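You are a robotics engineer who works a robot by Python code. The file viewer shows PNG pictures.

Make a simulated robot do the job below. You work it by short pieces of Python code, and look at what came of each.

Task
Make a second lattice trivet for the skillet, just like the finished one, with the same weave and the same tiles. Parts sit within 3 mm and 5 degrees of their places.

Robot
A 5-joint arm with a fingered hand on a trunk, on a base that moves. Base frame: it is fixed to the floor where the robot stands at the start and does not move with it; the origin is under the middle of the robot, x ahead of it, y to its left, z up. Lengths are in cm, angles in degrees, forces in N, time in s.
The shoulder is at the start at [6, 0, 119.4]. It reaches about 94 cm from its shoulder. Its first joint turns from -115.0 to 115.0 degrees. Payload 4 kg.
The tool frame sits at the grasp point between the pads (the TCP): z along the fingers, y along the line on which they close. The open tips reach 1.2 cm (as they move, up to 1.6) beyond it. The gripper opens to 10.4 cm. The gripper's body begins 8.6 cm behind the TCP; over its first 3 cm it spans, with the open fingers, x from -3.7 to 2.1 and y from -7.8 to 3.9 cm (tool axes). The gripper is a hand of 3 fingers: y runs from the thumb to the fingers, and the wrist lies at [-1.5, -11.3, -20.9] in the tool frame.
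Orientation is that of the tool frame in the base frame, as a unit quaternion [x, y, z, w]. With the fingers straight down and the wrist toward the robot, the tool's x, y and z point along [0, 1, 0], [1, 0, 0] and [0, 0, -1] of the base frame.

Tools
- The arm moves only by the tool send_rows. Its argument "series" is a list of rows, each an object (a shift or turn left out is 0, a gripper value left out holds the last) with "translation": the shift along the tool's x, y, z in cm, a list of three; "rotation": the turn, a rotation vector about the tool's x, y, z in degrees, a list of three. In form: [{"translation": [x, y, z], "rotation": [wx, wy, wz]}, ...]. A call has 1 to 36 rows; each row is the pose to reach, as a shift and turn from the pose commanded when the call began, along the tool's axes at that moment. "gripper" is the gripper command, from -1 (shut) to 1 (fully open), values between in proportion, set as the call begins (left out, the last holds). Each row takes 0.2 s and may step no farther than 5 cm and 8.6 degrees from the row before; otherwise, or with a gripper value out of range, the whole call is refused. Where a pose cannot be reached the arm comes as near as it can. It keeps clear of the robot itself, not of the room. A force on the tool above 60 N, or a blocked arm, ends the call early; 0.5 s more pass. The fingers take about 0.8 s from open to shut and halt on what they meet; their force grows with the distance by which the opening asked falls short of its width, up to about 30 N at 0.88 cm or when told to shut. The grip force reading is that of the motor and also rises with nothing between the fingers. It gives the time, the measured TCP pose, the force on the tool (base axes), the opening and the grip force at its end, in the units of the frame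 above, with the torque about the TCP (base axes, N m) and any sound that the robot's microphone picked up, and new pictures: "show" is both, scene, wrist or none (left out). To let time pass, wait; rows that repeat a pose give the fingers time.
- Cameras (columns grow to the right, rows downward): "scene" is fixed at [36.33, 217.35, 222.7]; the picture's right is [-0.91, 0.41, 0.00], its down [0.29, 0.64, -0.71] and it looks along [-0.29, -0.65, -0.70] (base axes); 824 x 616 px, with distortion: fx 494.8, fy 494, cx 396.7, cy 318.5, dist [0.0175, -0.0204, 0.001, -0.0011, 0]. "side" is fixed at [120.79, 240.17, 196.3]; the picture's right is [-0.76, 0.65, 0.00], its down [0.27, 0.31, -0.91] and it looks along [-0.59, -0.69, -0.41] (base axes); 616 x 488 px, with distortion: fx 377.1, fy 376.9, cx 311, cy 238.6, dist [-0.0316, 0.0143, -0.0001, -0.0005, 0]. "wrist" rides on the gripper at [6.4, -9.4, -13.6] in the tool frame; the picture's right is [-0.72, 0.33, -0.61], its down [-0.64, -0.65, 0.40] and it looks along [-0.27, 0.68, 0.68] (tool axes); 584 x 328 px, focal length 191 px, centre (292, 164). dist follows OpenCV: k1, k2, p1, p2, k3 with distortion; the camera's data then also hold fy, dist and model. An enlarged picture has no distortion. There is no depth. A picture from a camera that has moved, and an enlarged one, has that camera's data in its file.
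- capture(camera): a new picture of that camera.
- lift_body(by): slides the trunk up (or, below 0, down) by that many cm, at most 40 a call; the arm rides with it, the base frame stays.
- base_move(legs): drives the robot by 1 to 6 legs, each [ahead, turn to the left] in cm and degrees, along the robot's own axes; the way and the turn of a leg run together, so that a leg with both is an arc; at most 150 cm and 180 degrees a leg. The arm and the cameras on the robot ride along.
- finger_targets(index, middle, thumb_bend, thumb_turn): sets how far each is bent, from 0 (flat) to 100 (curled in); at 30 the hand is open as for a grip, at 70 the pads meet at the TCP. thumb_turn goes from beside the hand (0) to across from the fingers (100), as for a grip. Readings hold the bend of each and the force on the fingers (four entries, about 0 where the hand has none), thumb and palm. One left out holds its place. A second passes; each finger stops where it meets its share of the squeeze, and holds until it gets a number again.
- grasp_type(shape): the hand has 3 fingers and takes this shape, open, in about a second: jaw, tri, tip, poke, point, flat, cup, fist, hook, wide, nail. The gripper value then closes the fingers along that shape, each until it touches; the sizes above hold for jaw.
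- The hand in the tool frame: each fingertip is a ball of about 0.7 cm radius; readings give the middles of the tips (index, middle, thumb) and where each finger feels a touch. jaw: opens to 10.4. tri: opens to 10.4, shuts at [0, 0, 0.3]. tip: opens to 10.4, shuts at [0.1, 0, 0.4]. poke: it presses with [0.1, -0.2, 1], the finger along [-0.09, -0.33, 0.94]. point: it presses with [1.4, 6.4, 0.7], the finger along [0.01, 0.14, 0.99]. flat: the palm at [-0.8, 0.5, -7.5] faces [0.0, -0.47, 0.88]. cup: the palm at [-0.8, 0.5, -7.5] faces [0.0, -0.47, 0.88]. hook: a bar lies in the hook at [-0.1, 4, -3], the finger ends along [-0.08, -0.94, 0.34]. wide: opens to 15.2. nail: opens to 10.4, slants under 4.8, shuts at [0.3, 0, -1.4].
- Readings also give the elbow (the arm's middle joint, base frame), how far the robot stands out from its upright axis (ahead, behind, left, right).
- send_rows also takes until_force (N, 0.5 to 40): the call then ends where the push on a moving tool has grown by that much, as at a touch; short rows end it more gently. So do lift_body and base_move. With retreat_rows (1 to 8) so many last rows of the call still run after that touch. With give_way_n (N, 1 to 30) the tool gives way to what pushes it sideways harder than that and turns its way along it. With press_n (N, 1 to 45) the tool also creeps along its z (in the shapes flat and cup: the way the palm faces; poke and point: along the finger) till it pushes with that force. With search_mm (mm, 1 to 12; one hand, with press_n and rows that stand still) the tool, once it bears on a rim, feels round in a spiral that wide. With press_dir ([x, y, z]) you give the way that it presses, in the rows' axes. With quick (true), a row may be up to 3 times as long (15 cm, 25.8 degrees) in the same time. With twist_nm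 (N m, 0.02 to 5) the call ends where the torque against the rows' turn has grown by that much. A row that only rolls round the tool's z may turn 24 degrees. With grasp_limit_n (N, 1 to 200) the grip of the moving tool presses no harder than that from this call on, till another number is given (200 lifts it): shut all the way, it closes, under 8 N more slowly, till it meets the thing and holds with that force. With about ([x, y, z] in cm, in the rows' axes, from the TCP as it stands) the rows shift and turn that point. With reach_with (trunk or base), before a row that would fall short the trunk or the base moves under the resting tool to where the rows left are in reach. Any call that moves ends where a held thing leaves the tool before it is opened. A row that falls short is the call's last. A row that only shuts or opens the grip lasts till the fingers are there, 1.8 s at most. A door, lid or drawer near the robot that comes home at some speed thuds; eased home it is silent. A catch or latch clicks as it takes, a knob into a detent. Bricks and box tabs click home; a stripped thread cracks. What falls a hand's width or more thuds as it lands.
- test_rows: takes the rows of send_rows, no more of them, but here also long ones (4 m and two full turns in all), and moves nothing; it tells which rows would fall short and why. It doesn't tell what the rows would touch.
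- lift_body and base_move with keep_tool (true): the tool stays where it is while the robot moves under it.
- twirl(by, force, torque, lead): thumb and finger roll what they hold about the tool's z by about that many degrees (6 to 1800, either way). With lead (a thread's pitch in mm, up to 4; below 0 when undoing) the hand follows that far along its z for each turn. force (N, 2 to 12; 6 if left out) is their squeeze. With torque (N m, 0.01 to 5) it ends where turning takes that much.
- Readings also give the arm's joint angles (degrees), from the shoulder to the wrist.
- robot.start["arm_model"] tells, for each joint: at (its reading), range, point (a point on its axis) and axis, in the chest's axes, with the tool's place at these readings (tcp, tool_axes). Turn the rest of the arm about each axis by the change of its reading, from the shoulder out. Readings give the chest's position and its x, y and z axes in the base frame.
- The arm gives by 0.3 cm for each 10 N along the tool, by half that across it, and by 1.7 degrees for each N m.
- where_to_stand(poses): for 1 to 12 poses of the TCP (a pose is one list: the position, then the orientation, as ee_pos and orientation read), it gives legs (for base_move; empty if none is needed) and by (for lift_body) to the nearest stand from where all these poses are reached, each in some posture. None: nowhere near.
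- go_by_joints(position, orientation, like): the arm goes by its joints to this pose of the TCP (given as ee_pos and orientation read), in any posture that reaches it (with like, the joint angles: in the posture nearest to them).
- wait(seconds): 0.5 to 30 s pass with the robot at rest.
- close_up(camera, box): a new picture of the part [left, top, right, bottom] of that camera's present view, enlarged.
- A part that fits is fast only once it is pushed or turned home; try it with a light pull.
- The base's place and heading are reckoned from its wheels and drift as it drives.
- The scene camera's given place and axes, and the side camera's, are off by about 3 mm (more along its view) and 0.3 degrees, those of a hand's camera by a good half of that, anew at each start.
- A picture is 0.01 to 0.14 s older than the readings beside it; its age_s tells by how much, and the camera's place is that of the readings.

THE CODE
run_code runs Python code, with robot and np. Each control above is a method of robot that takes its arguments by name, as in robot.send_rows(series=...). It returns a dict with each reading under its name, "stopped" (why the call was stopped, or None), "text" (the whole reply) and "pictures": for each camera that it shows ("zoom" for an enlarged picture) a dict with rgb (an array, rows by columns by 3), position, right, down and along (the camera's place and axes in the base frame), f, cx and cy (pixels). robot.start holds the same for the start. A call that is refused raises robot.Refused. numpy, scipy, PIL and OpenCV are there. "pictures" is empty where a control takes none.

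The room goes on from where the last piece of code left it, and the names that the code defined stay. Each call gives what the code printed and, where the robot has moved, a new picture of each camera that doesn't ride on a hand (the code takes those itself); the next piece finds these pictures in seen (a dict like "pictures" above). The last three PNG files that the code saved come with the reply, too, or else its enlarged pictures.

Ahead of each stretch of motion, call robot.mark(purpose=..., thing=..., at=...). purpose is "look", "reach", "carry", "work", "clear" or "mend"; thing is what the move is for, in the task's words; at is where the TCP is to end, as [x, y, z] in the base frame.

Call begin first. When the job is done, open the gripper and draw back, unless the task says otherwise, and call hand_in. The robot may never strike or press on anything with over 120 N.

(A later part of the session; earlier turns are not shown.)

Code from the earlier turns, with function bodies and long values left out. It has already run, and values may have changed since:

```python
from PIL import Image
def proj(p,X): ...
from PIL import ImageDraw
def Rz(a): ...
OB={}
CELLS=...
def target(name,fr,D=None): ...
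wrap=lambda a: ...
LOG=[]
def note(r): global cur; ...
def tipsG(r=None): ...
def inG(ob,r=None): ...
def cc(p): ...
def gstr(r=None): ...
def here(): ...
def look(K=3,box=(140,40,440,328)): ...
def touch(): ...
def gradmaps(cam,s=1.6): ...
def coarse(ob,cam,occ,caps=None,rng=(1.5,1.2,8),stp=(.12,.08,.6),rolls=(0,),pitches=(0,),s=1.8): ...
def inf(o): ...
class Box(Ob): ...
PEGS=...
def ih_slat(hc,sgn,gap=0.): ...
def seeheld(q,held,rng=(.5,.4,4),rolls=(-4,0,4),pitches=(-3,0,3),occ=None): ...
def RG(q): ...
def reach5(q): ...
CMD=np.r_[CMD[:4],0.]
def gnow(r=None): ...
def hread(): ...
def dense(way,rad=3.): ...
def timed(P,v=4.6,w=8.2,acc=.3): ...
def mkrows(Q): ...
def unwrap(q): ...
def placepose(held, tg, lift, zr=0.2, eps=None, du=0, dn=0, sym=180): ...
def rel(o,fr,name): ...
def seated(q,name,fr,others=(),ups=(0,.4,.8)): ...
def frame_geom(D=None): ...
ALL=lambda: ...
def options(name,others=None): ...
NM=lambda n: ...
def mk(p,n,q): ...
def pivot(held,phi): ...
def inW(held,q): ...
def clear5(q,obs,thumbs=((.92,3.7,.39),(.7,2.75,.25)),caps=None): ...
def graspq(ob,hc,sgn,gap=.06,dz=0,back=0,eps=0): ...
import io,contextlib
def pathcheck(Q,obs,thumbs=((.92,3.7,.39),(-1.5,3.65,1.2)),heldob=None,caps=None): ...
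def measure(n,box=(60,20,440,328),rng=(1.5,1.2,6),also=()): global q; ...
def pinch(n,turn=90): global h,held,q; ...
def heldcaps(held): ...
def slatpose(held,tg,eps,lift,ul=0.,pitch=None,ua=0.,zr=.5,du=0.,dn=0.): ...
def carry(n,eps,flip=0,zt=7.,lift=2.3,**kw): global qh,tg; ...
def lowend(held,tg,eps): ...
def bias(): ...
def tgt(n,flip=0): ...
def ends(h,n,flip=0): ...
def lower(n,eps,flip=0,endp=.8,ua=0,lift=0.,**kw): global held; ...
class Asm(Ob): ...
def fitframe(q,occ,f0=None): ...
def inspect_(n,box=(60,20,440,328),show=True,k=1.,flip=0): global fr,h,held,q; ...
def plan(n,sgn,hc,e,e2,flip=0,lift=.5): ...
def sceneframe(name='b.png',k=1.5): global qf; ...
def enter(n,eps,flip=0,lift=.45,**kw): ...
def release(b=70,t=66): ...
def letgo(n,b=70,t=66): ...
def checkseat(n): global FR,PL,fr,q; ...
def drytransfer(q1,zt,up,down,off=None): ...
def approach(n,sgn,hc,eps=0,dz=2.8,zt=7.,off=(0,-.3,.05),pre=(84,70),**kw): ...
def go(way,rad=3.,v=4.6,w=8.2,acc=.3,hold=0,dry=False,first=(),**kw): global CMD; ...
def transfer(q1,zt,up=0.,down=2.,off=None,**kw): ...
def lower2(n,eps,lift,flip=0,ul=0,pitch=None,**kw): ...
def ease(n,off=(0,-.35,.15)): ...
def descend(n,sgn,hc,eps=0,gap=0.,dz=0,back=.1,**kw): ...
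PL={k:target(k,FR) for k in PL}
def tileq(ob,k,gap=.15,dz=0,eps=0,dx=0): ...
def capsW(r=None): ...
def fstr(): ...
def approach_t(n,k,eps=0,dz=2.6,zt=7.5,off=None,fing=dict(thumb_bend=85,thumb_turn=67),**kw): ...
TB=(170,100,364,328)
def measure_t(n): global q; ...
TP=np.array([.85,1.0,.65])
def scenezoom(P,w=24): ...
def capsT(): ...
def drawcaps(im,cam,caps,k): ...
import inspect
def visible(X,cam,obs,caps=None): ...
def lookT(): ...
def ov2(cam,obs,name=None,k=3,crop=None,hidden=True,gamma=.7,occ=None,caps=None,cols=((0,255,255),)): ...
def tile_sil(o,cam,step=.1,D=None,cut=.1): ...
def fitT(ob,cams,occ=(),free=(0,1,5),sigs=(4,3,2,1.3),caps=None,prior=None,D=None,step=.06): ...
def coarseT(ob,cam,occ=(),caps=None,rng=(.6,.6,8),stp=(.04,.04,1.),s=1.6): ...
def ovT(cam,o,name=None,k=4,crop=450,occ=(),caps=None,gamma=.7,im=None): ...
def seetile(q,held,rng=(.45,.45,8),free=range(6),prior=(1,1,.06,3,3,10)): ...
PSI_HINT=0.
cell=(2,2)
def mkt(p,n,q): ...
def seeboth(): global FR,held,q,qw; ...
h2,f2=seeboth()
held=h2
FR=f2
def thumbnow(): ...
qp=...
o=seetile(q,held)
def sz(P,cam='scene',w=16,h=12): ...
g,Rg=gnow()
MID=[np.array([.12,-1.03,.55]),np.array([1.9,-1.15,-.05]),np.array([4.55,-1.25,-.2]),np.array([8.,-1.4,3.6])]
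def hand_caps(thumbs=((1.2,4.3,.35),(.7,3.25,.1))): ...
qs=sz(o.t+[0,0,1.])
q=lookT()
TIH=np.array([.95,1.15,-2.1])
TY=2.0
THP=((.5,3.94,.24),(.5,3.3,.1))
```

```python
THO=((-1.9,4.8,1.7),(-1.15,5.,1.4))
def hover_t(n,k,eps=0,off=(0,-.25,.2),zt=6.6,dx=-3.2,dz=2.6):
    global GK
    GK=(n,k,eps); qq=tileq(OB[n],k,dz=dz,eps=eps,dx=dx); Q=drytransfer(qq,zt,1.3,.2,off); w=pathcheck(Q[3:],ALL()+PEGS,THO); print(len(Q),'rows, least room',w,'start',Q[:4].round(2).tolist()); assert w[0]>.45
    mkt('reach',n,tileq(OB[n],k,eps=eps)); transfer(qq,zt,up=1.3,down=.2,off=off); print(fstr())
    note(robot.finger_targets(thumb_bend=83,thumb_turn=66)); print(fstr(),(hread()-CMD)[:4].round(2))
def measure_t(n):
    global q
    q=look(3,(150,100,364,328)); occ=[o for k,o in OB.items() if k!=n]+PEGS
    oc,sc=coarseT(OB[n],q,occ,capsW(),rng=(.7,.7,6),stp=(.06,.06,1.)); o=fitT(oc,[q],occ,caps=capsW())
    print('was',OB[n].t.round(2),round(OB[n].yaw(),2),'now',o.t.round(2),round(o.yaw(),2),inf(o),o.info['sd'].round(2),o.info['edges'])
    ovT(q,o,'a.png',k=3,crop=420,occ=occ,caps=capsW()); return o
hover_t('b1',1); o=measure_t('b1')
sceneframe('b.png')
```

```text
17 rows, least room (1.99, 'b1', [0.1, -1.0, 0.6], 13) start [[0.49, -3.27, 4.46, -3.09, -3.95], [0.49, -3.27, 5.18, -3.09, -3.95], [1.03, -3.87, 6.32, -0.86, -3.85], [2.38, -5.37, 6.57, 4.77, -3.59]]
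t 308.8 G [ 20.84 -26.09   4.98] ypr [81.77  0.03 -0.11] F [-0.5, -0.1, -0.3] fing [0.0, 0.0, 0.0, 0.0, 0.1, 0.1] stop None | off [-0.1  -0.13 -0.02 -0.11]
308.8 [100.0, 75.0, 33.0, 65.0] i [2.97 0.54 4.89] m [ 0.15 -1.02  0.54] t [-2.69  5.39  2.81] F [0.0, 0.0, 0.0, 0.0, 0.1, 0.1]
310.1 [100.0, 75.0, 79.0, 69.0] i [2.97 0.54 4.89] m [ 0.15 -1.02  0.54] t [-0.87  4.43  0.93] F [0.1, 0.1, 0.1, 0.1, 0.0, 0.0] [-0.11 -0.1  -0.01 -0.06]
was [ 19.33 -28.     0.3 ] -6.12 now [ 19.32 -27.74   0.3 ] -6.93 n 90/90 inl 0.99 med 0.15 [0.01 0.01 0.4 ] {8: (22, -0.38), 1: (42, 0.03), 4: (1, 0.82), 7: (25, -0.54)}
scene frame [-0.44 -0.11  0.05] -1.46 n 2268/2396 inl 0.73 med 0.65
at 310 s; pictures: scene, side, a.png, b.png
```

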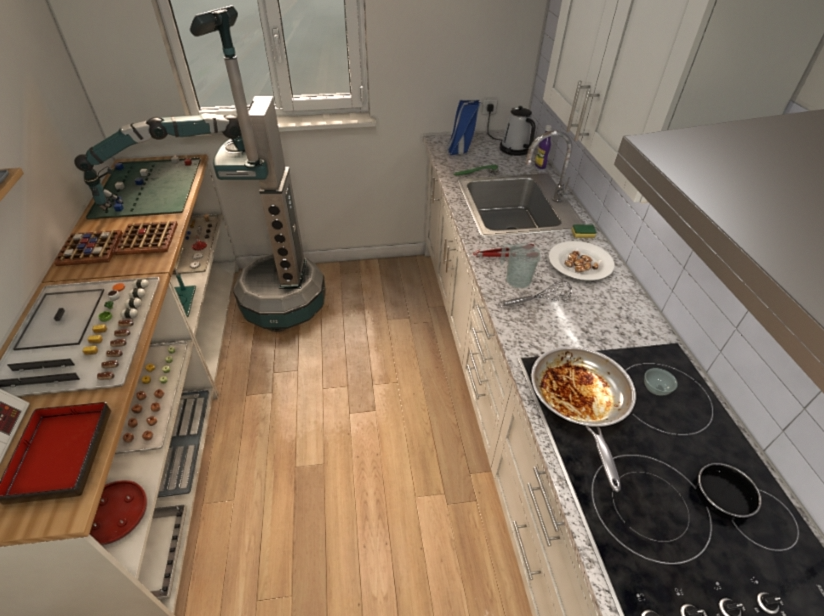

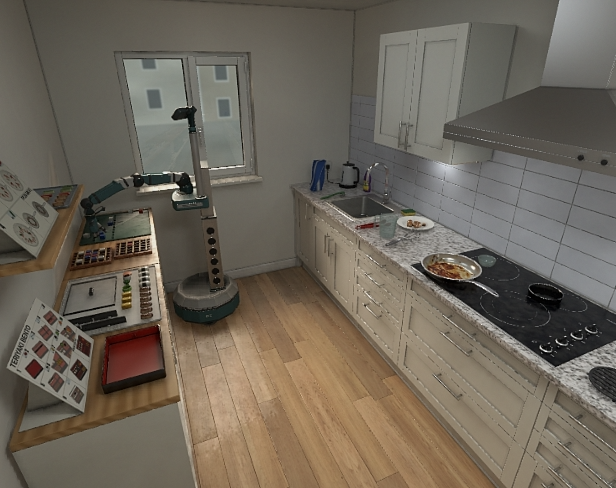

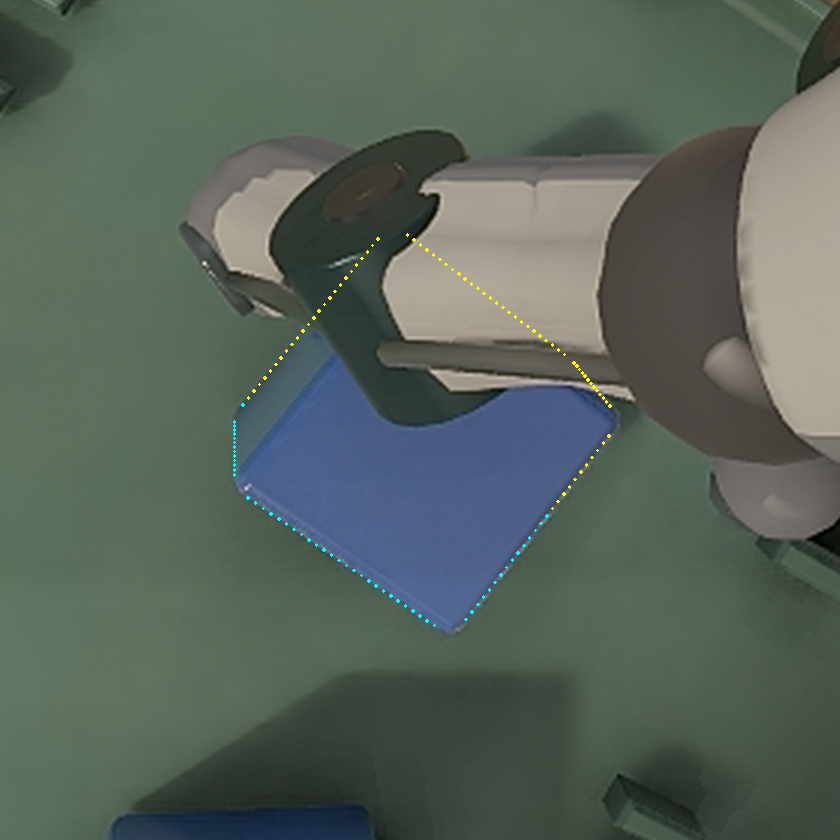

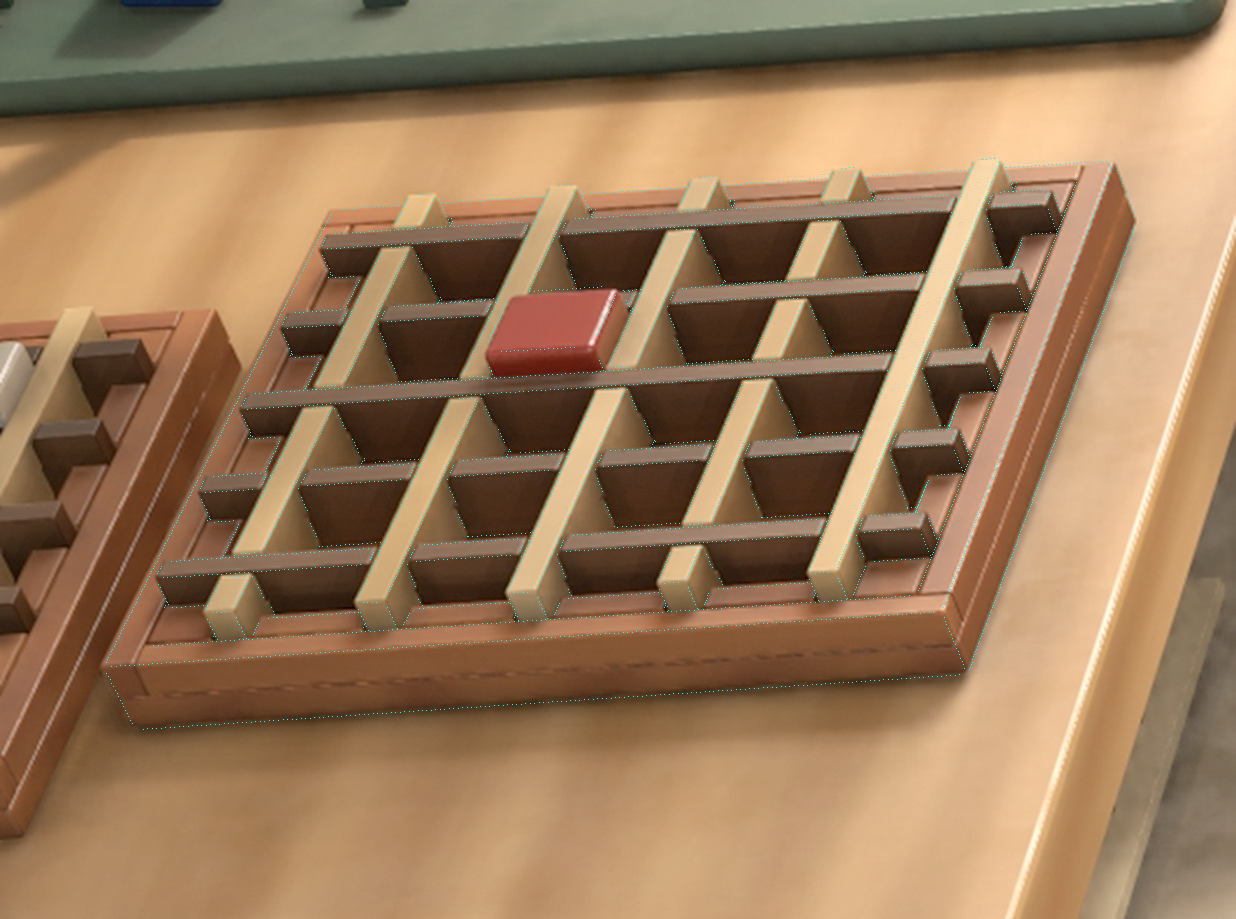

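```python
r=robot.capture(camera='wrist'); print([k for k in r]); 
if 'fingertips' in r: print(r['t'],r['bend'],tipsG(r).round(2))
OB['b1']=o
n,k,eps=GK; qg=tileq(OB[n],k,gap=.3,eps=eps); qm=tileq(OB[n],k,gap=.3,eps=eps,dx=-.6,dz=1.3)
Q=go([qm,qg],rad=1.,v=1.3,w=4,dry=True); print(Q.round(2))
for th in (((.5,3.94,.24),),((-.87,4.43,.93),)):
    print([clear5(a,ALL()+PEGS,th)[0] for a in Q])
```

```text
['stopped', 'text', 'taken', 'pictures']
8 rows; reach 67.41463092175849 68.41760215069256
[[ 20.92 -26.14   4.9   81.82   0.  ]
 [ 20.87 -26.59   4.65  81.67   0.  ]
 [ 20.8  -27.31   4.25  81.42   0.  ]
 [ 20.72 -28.02   3.77  81.19   0.  ]
 [ 20.67 -28.47   3.25  81.1    0.  ]
 [ 20.63 -28.71   2.81  81.07   0.  ]
 [ 20.61 -28.84   2.52  81.07   0.  ]
 [ 20.6  -28.9    2.4   81.07   0.  ]]
[(1.72, 'b1', [0.5, 3.9, 0.2]), (1.38, 'b1', [0.5, 3.9, 0.2]), (0.99, 'b1', [1.2, -1.1, 0.2]), (0.52, 'b1', [1.9, -1.2, -0.0]), (0.35, 'b1', [0.5, 3.9, 0.2]), (0.24, 'b1', [0.4, 3.9, 0.6]), (0.18, 'b1', [0.4, 3.8, 0.9]), (0.14, 'b1', [0.4, 3.8, 0.9])]
[(1.79, 'b1', [0.5, -1.1, 0.4]), (1.47, 'b1', [0.8, -1.1, 0.3]), (0.99, 'b1', [1.2, -1.1, 0.2]), (0.52, 'b1', [1.9, -1.2, -0.0]), (0.35, 'b1', [1.9, -1.2, -0.0]), (0.25, 'b1', [0.1, -1.0, 0.6]), (0.21, 'b1', [0.1, -1.0, 0.6]), (0.21, 'b1', [0.1, -1.0, 0.6])]
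at 310 s; pictures: none, as the robot has not moved
```

```python
def slide_in(gap=.3):
    n,k,eps=GK; qg=tileq(OB[n],k,gap=gap,eps=eps); qm=tileq(OB[n],k,gap=gap,eps=eps,dx=-.6,dz=1.3)
    with contextlib.redirect_stdout(io.StringIO()): Q=go([qm,qg],rad=1.,v=1.3,w=4,dry=True)
    w=pathcheck(Q,[o for o in ALL() if o.name!=n]+PEGS,((.5,3.94,.24),)); print('room',w); assert w[0]>.25
    mkt('reach',n,qg); go([qm,qg],rad=1.,v=1.3,w=4); print(fstr())
slide_in()
q=lookT(); ovT(q,OB['b1'],'a.png',k=3,crop=420)
```

```text
room (1.17, 'peg', [3.8, -1.2, -0.2], 7)
t 312.2 G [ 20.53 -28.94   2.54] ypr [81.2  -0.09 -0.16] F [0.1, 0.2, 0.1] fing [0.0, 0.0, 0.0, 0.0, 0.0, 0.1] stop None | off [-0.07 -0.04  0.14  0.12]
312.2 [100.0, 75.0, 85.0, 71.0] i [2.97 0.54 4.89] m [ 0.15 -1.02  0.54] t [0.79 3.92 0.2 ] F [0.0, 0.0, 0.0, 0.0, 0.0, 0.1]
at 312 s; pictures: scene, side, a.png
```

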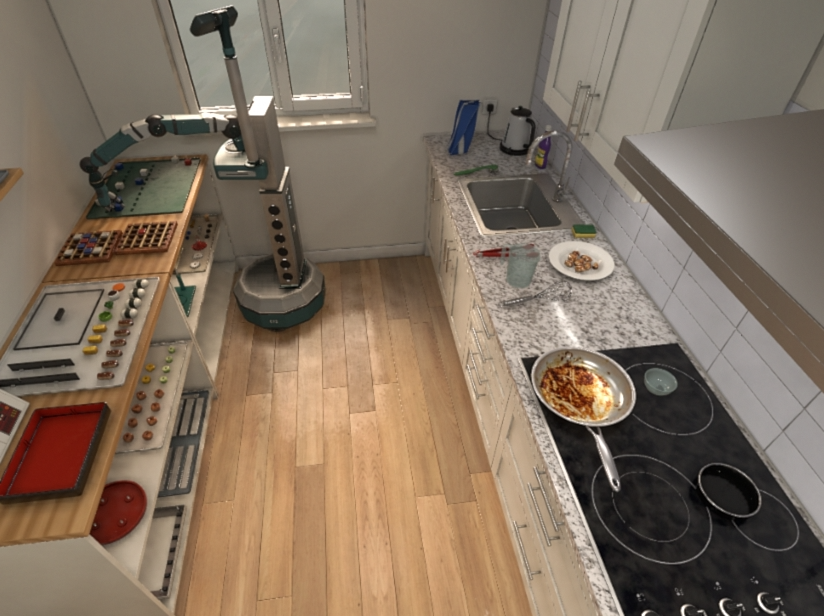

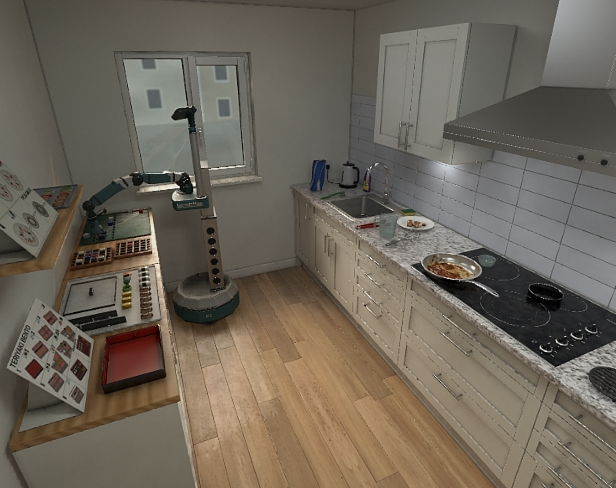

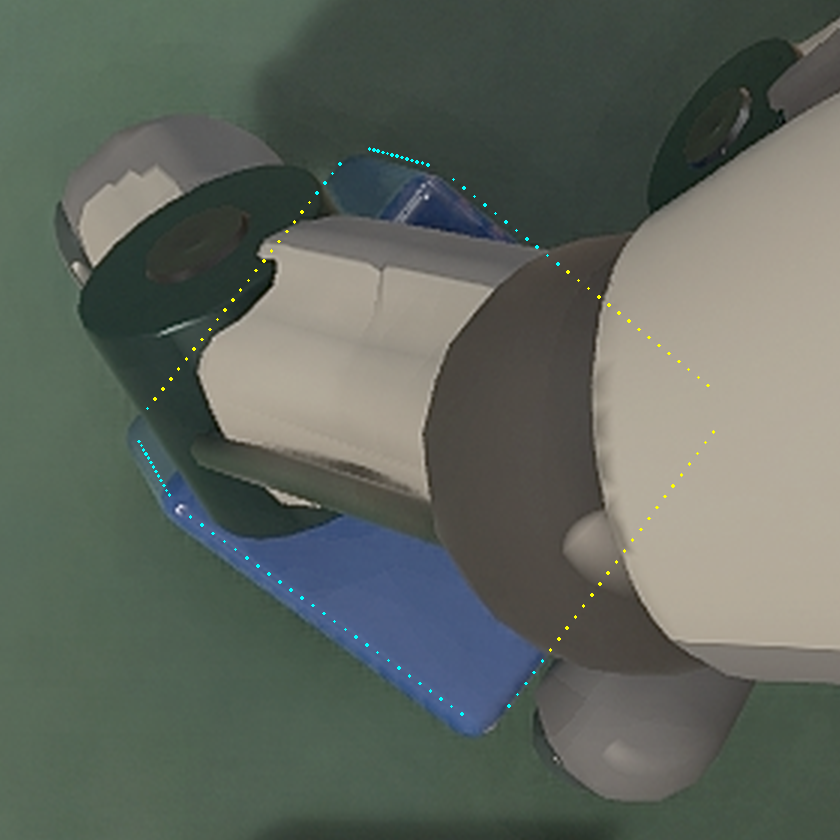

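```python
def pinch():
    global held,q
    n=GK[0]; note(robot.finger_targets(thumb_bend=87,thumb_turn=85)); print(fstr(),cur['ft_force'],touch())
    g=inG(OB[n]); g.t[1]=1.15; q=lookT(); o=seetile(q,g,prior=(1,1,.1,3,3,10)); held=inG(o); print('held',held,inf(o),o.info['edges']); ovT(q,o,'a.png',k=3,crop=420)
pinch()
```

```text
313.3 [100.0, 74.0, 88.0, 78.0] i [2.97 0.54 4.89] m [ 0.2  -1.02  0.44] t [0.98 3.23 0.12] F [0.0, 10.4, 0.0, 0.0, 11.5, 0.0] [-0.8, 0.0, 1.6] [None, array([ 1.99, -0.47, -0.25]), array([0.78, 2.58, 0.55])]
held b1 t=[ 0.89  1.1  -2.02] ypr=[-86.94  -0.12  -0.14] n 106/107 inl 0.97 med 0.14 {1: (42, -0.06), 3: (10, 0.78), 4: (2, -0.0), 7: (8, 0.42), 8: (22, 0.1), 9: (22, -0.04)}
at 313 s; pictures: scene, side, a.png
```

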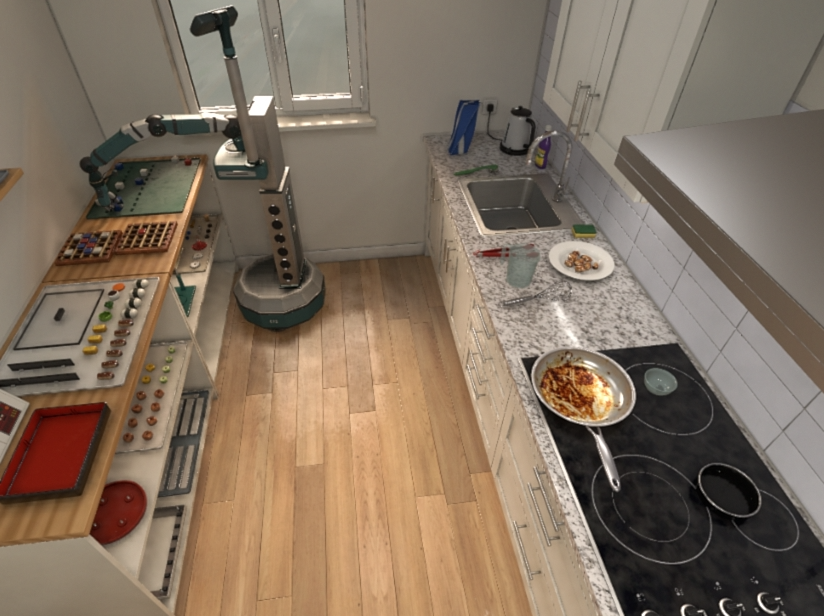

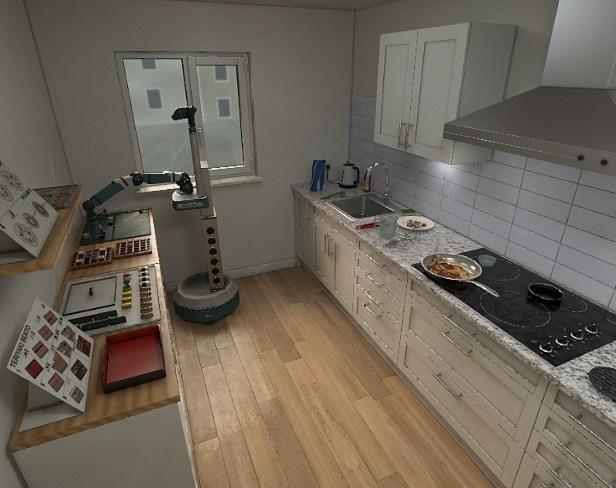

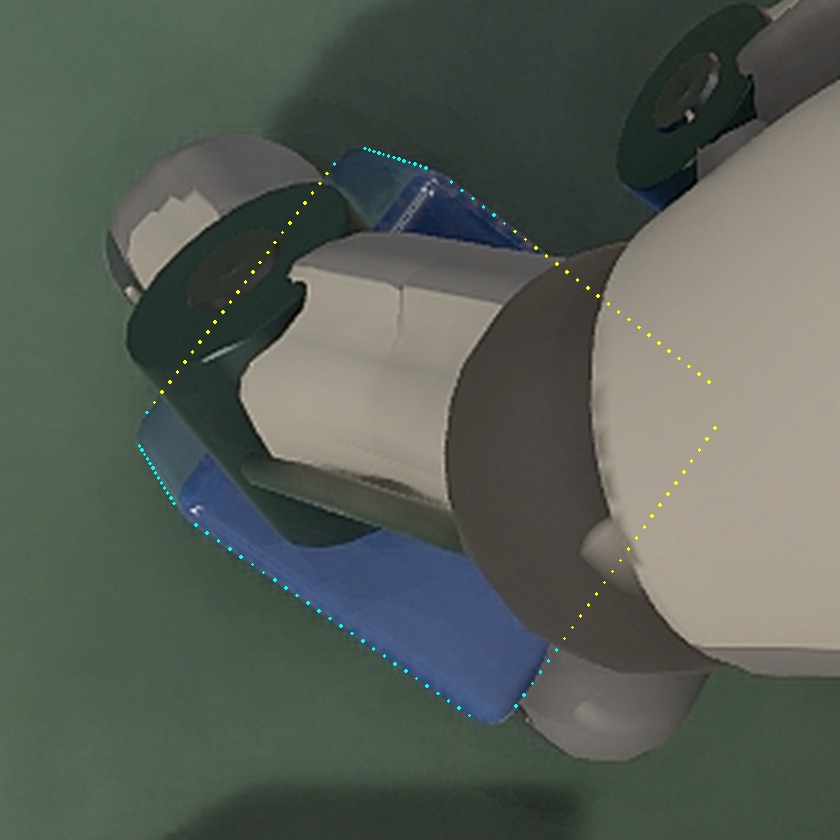

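```python
def norm_held():
    held.R=held.R@Rz(-90*np.round(held.yaw()/90))
def carry_t(c,k,eps=None,zt=7.4,lift=3.3):
    global cell,PSI_HINT,h2,f2
    cell=c; n=GK[0]; norm_held(); PSI_HINT=wrap(90.*k); tg=target(cell,FR); assert CELLS[c][0]==n[0],(CELLS[c],n)
    qh,oh=placepose(held,tg,lift,sym=90,eps=eps); qp,op=placepose(held,tg,1.,sym=90,eps=eps); obs=[o for o in ALL() if o.name!=n]
    print('place',qp.round(2),op,np.round(reach5(qp),1),clear5(qp,obs,thumbnow()))
    Q=drytransfer(qh,zt,2.2,.3); a,b=pathcheck(Q[2:],obs+PEGS,caps=heldcaps(held)),pathcheck(Q[2:],obs+PEGS,thumbnow()); print(len(Q),a,b); assert min(a[0],b[0])>.4
    OB.pop(n); mkt('carry',n,qp); transfer(qh,zt,up=2.2,down=.3,hold=1); print(fstr())
    h2,f2=seeboth()
print(CELLS); carry_t((3,2),1)
```

```text
{(1, 1): 'white', (1, 2): 'blue', (1, 4): 'white', (2, 2): 'red', (2, 3): 'blue', (3, 2): 'blue', (3, 3): 'red', (4, 1): 'white', (4, 3): 'blue', (4, 4): 'white'}
place [ 2.64  0.96  4.07 85.67  0.03] b1 t=[1.62 1.94 2.05] ypr=[88.72  0.12 -0.13] [ 68.4 -37.7  48. ] [(-0.13, 'L2', [4.6, -1.2, -0.2]), (-0.02, 'D4', [3.4, -1.2, -0.1]), (0.31, 'L3', [1.0, 3.2, 0.1])]
13 (1.18, 'D3', [-0.3, 2.1, -1.6], 10) (2.13, 'L2', [4.6, -1.2, -0.2], 10)
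t 316.2 G [2.59 0.9  6.35] ypr [85.13 -0.2  -0.17] F [-0.2, 0.2, -1.2] fing [0.0, 10.8, 0.0, 0.0, 10.8, 0.1] stop None | off [-0.05 -0.06 -0.02 -0.54]
316.2 [100.0, 74.0, 88.0, 78.0] i [2.97 0.54 4.89] m [ 0.34 -1.01  0.28] t [ 1.02  3.26 -0.04] F [0.0, 10.8, 0.0, 0.0, 10.8, 0.1]
held b1 t=[ 1.04  1.16 -2.13] ypr=[ 2.4  -1.57  1.96] n 108/109 inl 0.87 med 0.24 {1: (7, 0.61), 2: (4, 0.06), 5: (42, 0.15), 7: (11, -1.14), 9: (22, 0.24), 11: (22, -0.12)}
frame frame t=[-0.48  0.28  0.11] ypr=[-0.94 -0.01 -0.2 ] n 4660/4780 inl 0.79 med 0.47
at 316 s; pictures: scene, side, a.png, b.png
```

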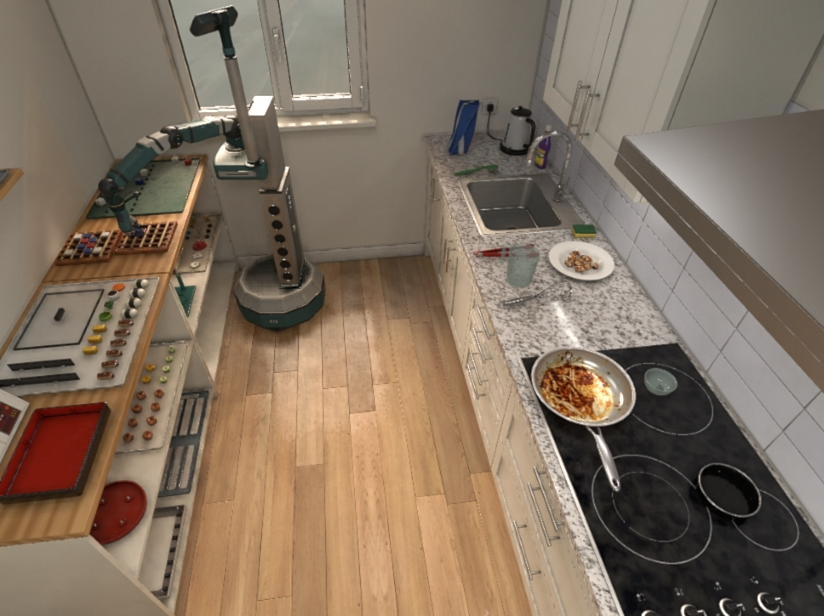

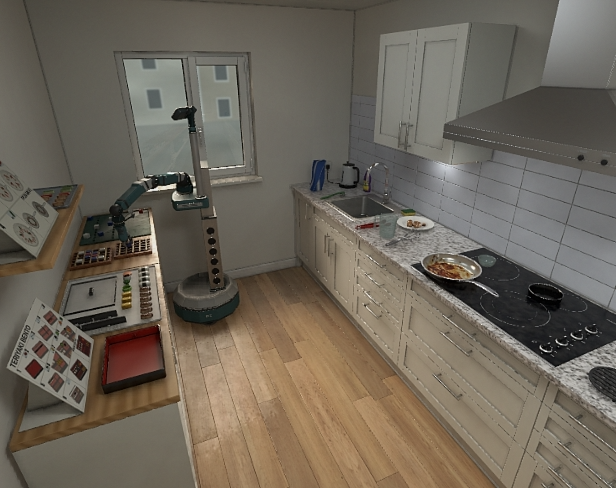

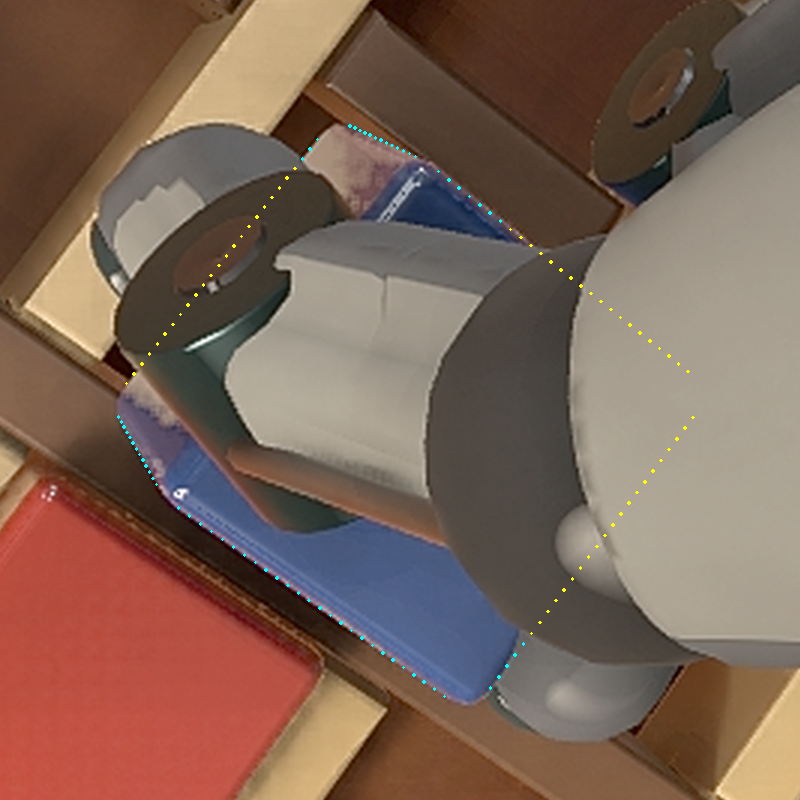

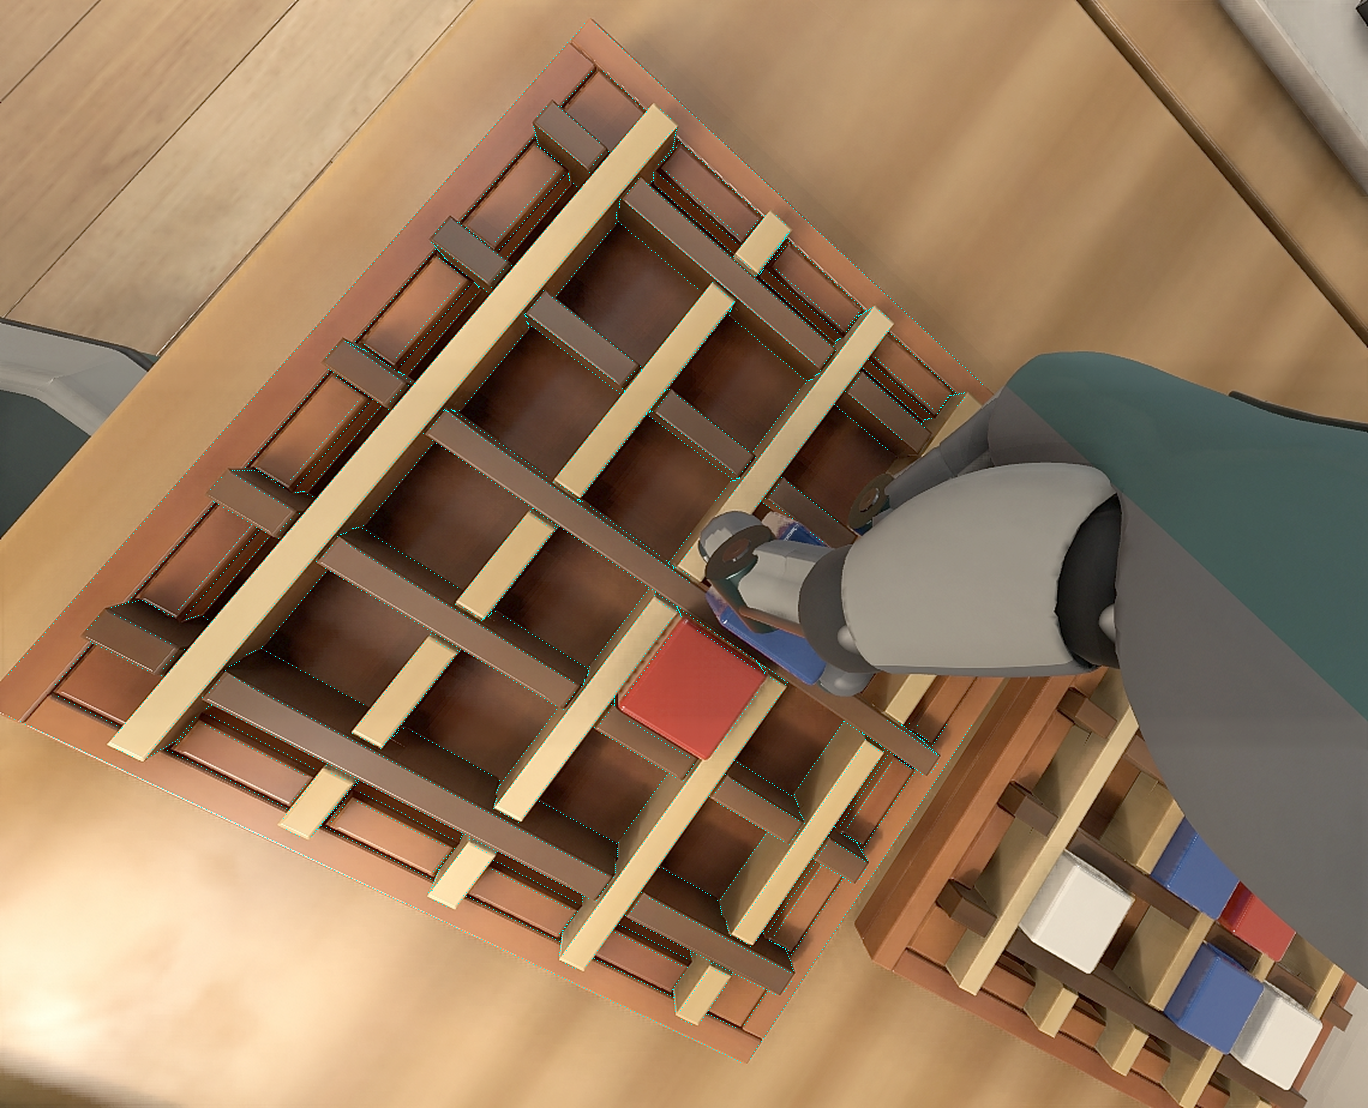

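```python
MID0=[m.copy() for m in MID]
def setmid():
    d=tipsG()[1]-np.array([.15,-1.02,.54])
    for i,w in enumerate((1,.8,.55,0)): MID[i]=MID0[i]+d*w
def lower_t(eps='auto',margin=.08,du=0,dn=0,dry=False):
    global held,FR,qp,q
    held=h2; FR=f2; setmid()
    for kk in PL: PL[kk]=target(kk,FR)
    tg=target(cell,FR)
    if eps=='auto':
        eps=placepose(held,tg,1.,zr=.5,sym=90)[0][4]
        if abs(eps-CMD[4])<1.5: eps=CMD[4]
        while reach5(placepose(held,tg,1.,zr=.5,sym=90,eps=eps)[0])[0]>69.55: eps+=.25
    for lf in np.arange(.5,2.2,.05):
        qp,op=placepose(held,tg,lf,zr=.5*(2.02-lf),sym=90,eps=eps,du=du,dn=dn); c=clear5(qp,ALL(),thumbnow())
        if c[0][0]>=margin: break
    qa,oa=placepose(held,tg,2.3,zr=.2,sym=90,eps=eps,du=du,dn=dn); print('lift %.2f'%lf,qp.round(2),op,c)
    if dry: return
    go([qa,qp],rad=.2,v=.6,w=3,acc=.3,until_force=3.,hold=1); print(fstr())
    q=lookT(); o=seetile(q,held); print('held',inG(o),'| vs seat',((o.t-tg.t)@tg.R).round(2),inf(o)); ovT(q,o,'a.png',k=3,crop=400)
def release_t():
    mkt('clear',GK[0],CMD); note(robot.finger_targets(thumb_bend=61,thumb_turn=61)); print(fstr(),cur['ft_force'],touch()); PL[cell]=target(cell,FR); setmid()
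    qs=sz(PL[cell].t+[0,0,2.]); ovT(qs,PL[cell],'b.png',k=1.1,crop=0)
lower_t()
```

```text
lift 1.10 [ 2.64  1.16  4.43 86.67  0.03] b1 t=[1.54 2.27 2.3 ] ypr=[89.06 -1.59  1.94] [(0.08, 'L2', [4.7, -1.2, -0.3]), (0.21, 'D4', [3.5, -1.2, -0.3]), (0.53, 'L3', [1.0, 3.3, -0.0])]
t 318.2 G [2.63 1.1  4.52] ypr [86.82 -0.15 -0.11] F [0.0, -0.9, -0.7] fing [0.0, 10.8, 0.0, 0.1, 10.8, 0.0] stop None | off [-0.01 -0.06  0.09  0.15]
318.2 [100.0, 74.0, 88.0, 78.0] i [2.97 0.54 4.89] m [ 0.34 -1.01  0.28] t [ 1.02  3.26 -0.04] F [0.0, 10.8, 0.0, 0.1, 10.8, 0.0]
held b1 t=[ 1.05  1.19 -2.05] ypr=[ 2.24 -1.4   2.8 ] | vs seat [-0.04  0.01  1.27] n 109/110 inl 0.85 med 0.13
at 318 s; pictures: scene, side, a.png
```

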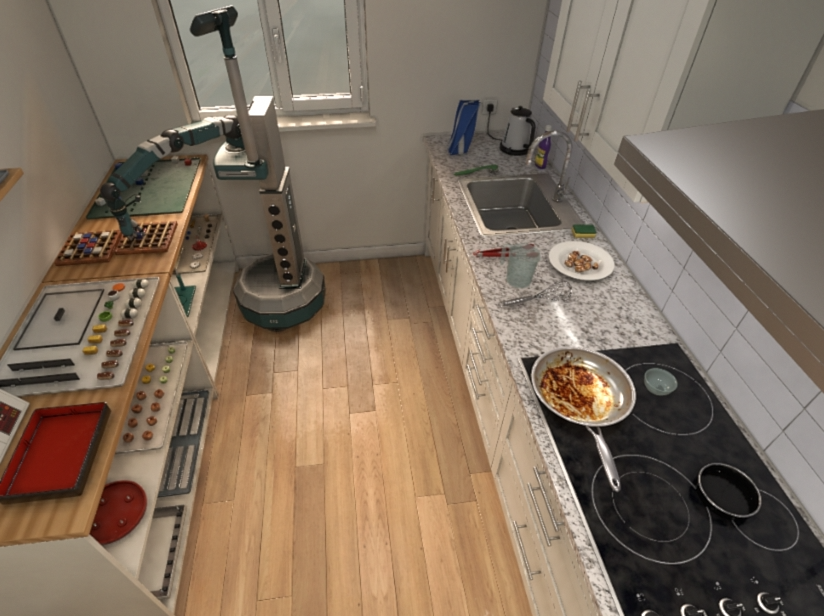

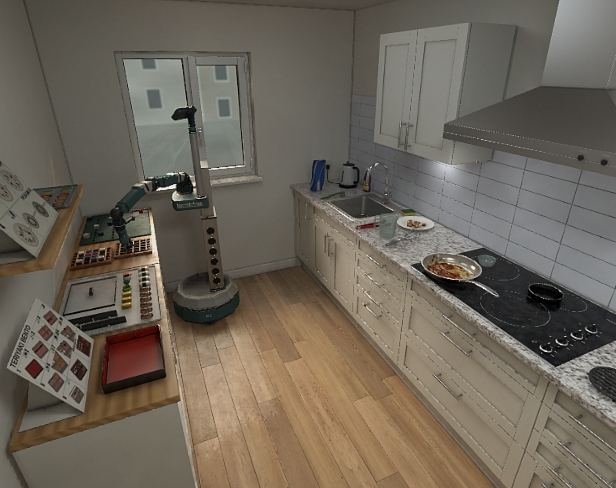

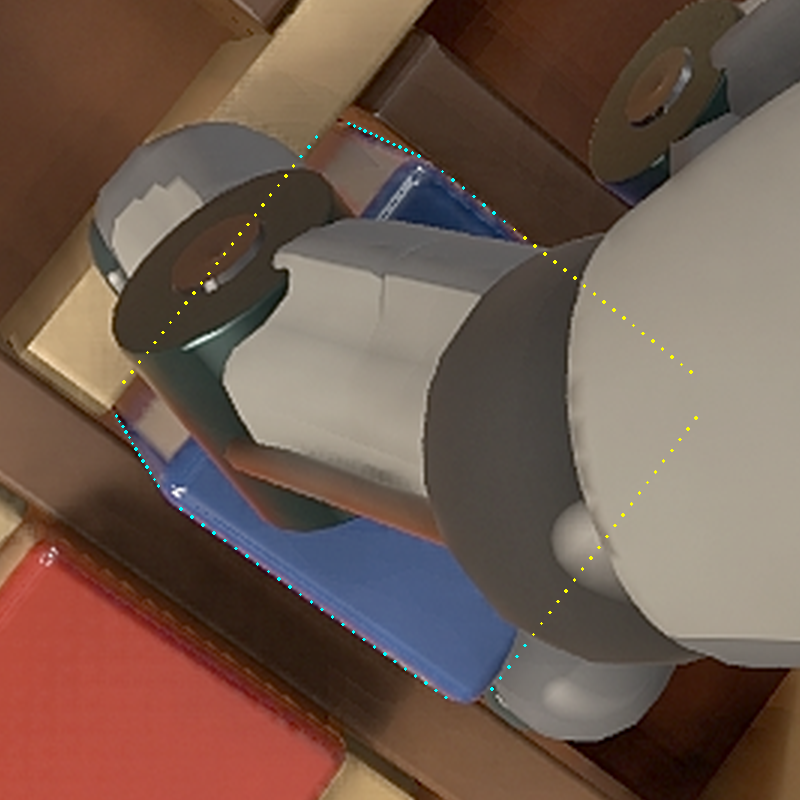

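```python
release_t()
```

```text
319.5 [100.0, 74.0, 37.0, 69.0] i [2.97 0.54 4.89] m [ 0.34 -1.01  0.28] t [-0.84  4.46  1.13] F [0.0, 0.1, 0.1, 0.1, 0.0, 0.0] [0.2, 0.6, 0.0] None
at 319 s; pictures: scene, side, b.png
```

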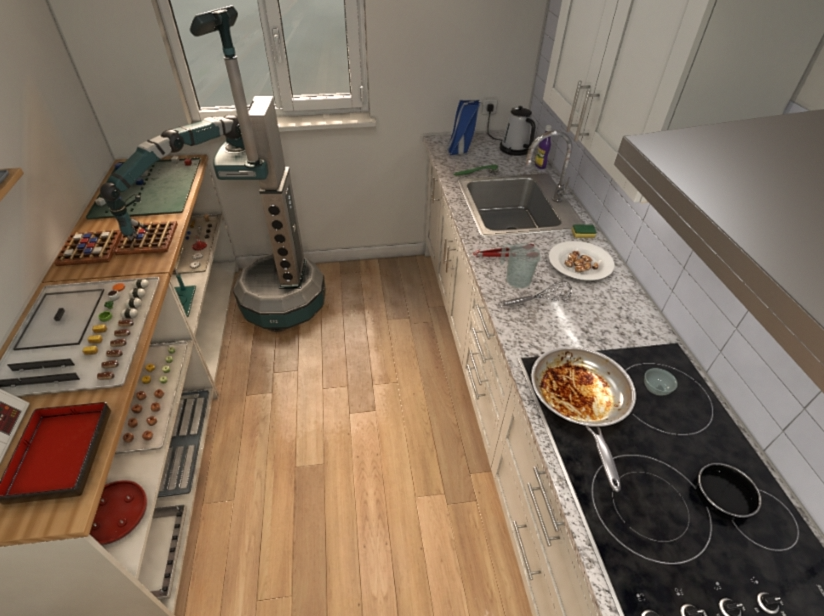

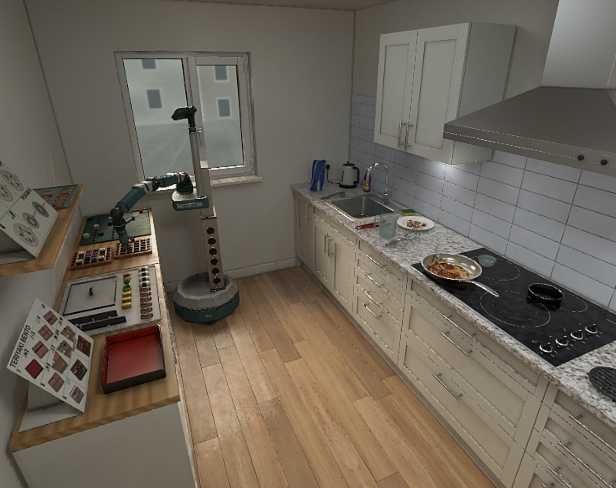

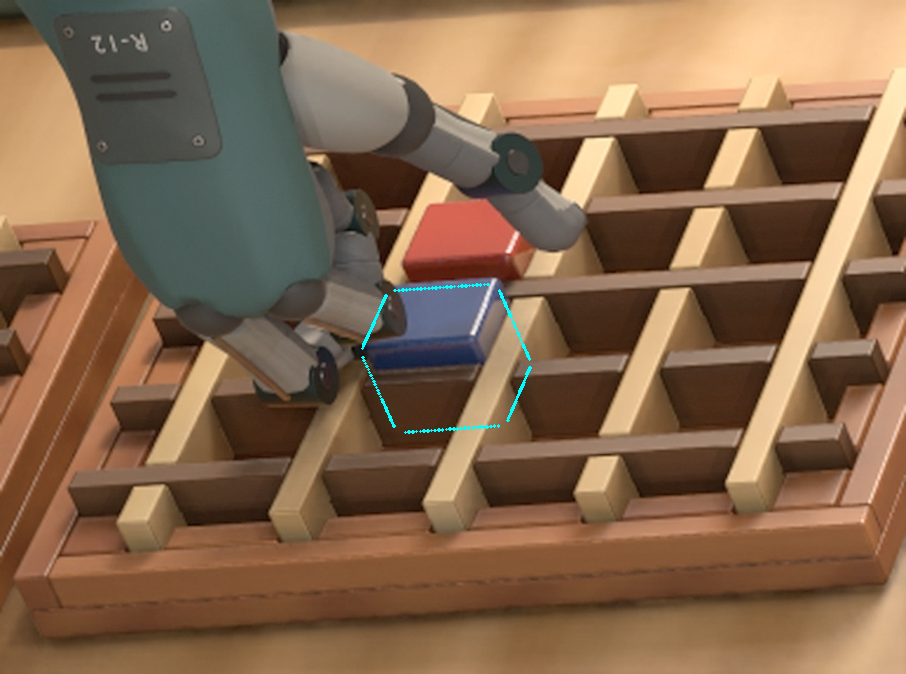

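```python
TIH=np.array([1.0,1.15,-2.25]); TY=2.5; THO=((-2.7,5.4,2.8),(-.85,4.5,1.1))
hover_t('b2',1,off=None); o=measure_t('b2')
```

```text
13 rows, least room (1.94, 'b2', [0.3, -1.0, 0.3], 9) start [[2.64, 1.16, 5.23, 86.67, 0.03], [3.37, -0.14, 6.33, 87.77, 0.03], [5.12, -3.23, 6.57, 90.42, 0.03], [7.36, -7.19, 6.6, 93.81, 0.02]]
t 322.6 G [ 21.45 -32.22   5.23] ypr [114.78   0.01  -0.35] F [0.0, -0.1, -0.7] fing [0.1, 0.1, 0.0, 0.0, 0.0, 0.0] stop None | off [ 0.08 -0.25  0.08 -0.22]
322.6 [100.0, 74.0, 37.0, 64.0] i [2.97 0.54 4.89] m [ 0.34 -1.01  0.28] t [-2.38  5.37  2.56] F [0.1, 0.1, 0.0, 0.0, 0.0, 0.0]
323.9 [100.0, 74.0, 83.0, 70.0] i [2.97 0.54 4.89] m [ 0.34 -1.01  0.28] t [-0.3   4.24  0.6 ] F [0.0, 0.0, 0.0, 0.0, 0.0, 0.0] [ 0.09 -0.24  0.08 -0.22]
was [ 21.12 -34.51   0.3 ] 27.5 now [ 20.72 -34.45   0.3 ] 26.93 n 108/108 inl 0.87 med 0.19 [0.01 0.01 0.36] {8: (22, -0.85), 1: (42, 0.06), 4: (14, 1.56), 7: (30, -0.19)}
at 324 s; pictures: scene, side, a.png
```

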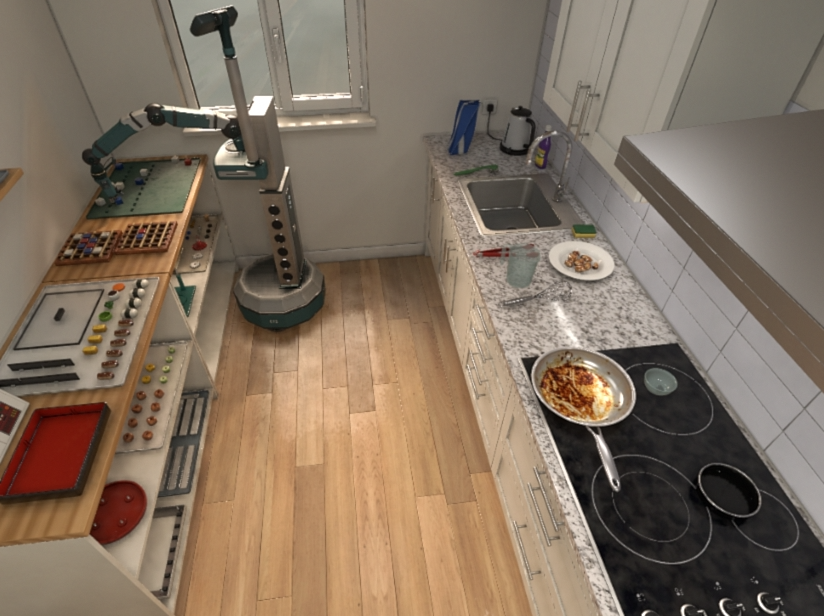

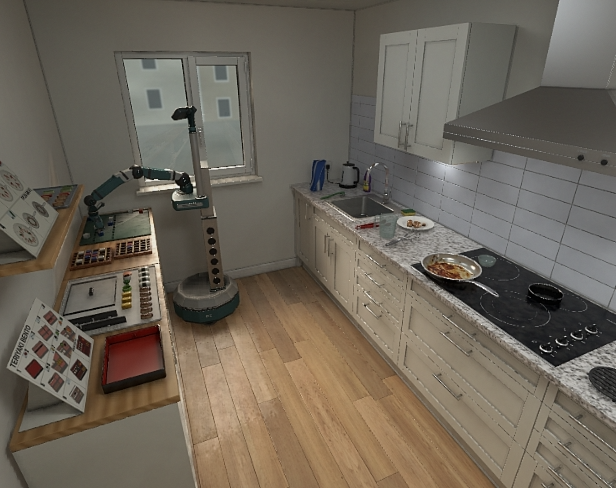

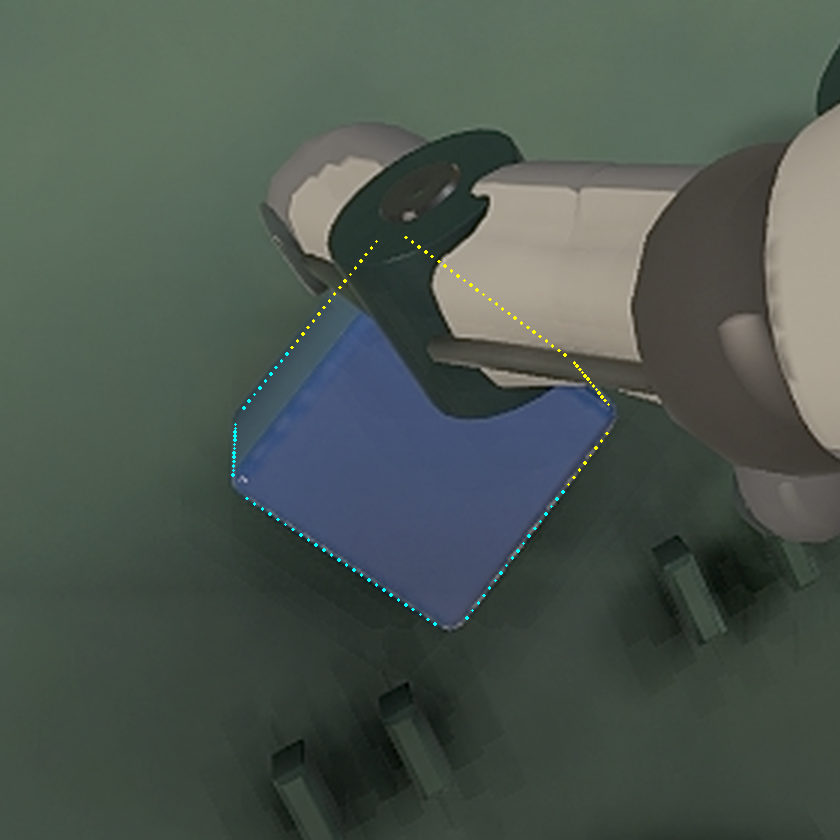

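```python
def take(o,gap=.27):
    o=o.copy(); o.t[:2]+=.5*(hread()-CMD)[:2]; OB[GK[0]]=o; slide_in(gap)
    if max(cur['finger forces'])>.8: print('TOUCH before closing',touch()); ovT(lookT(),o,'a.png',k=3,crop=420); return False
    pinch(); return True
take(o)
```

```text
room (0.94, 'peg', [2.1, -1.1, -0.3], 7)
t 325.8 G [ 22.56 -34.92   2.56] ypr [114.42   0.11  -0.34] F [0.4, 1.0, 0.3] fing [0.0, 0.1, 0.1, 0.0, 0.0, 0.1] stop None | off [ 0.09 -0.02  0.01 -0.01]
325.8 [100.0, 74.0, 86.0, 71.0] i [2.97 0.54 4.89] m [ 0.34 -1.01  0.28] t [0.47 3.99 0.24] F [0.0, 0.1, 0.1, 0.0, 0.0, 0.1]
326.7 [100.0, 73.0, 86.0, 79.0] i [2.97 0.54 4.89] m [ 0.33 -0.95  0.19] t [0.37 3.23 0.1 ] F [0.0, 9.5, 0.0, 0.0, 9.6, 0.0] [-0.3, 0.4, 1.5] [None, array([ 0.06, -0.63,  0.06]), array([0.37, 2.5 , 0.54])]
held b2 t=[ 1.06  1.12 -2.22] ypr=[-85.15   0.24   0.18] n 104/110 inl 0.83 med 0.20 {1: (36, -0.03), 3: (15, 1.24), 4: (4, 0.07), 7: (5, 0.12), 8: (22, 0.11), 9: (22, -0.02)}
at 327 s; pictures: scene, side, a.png
```

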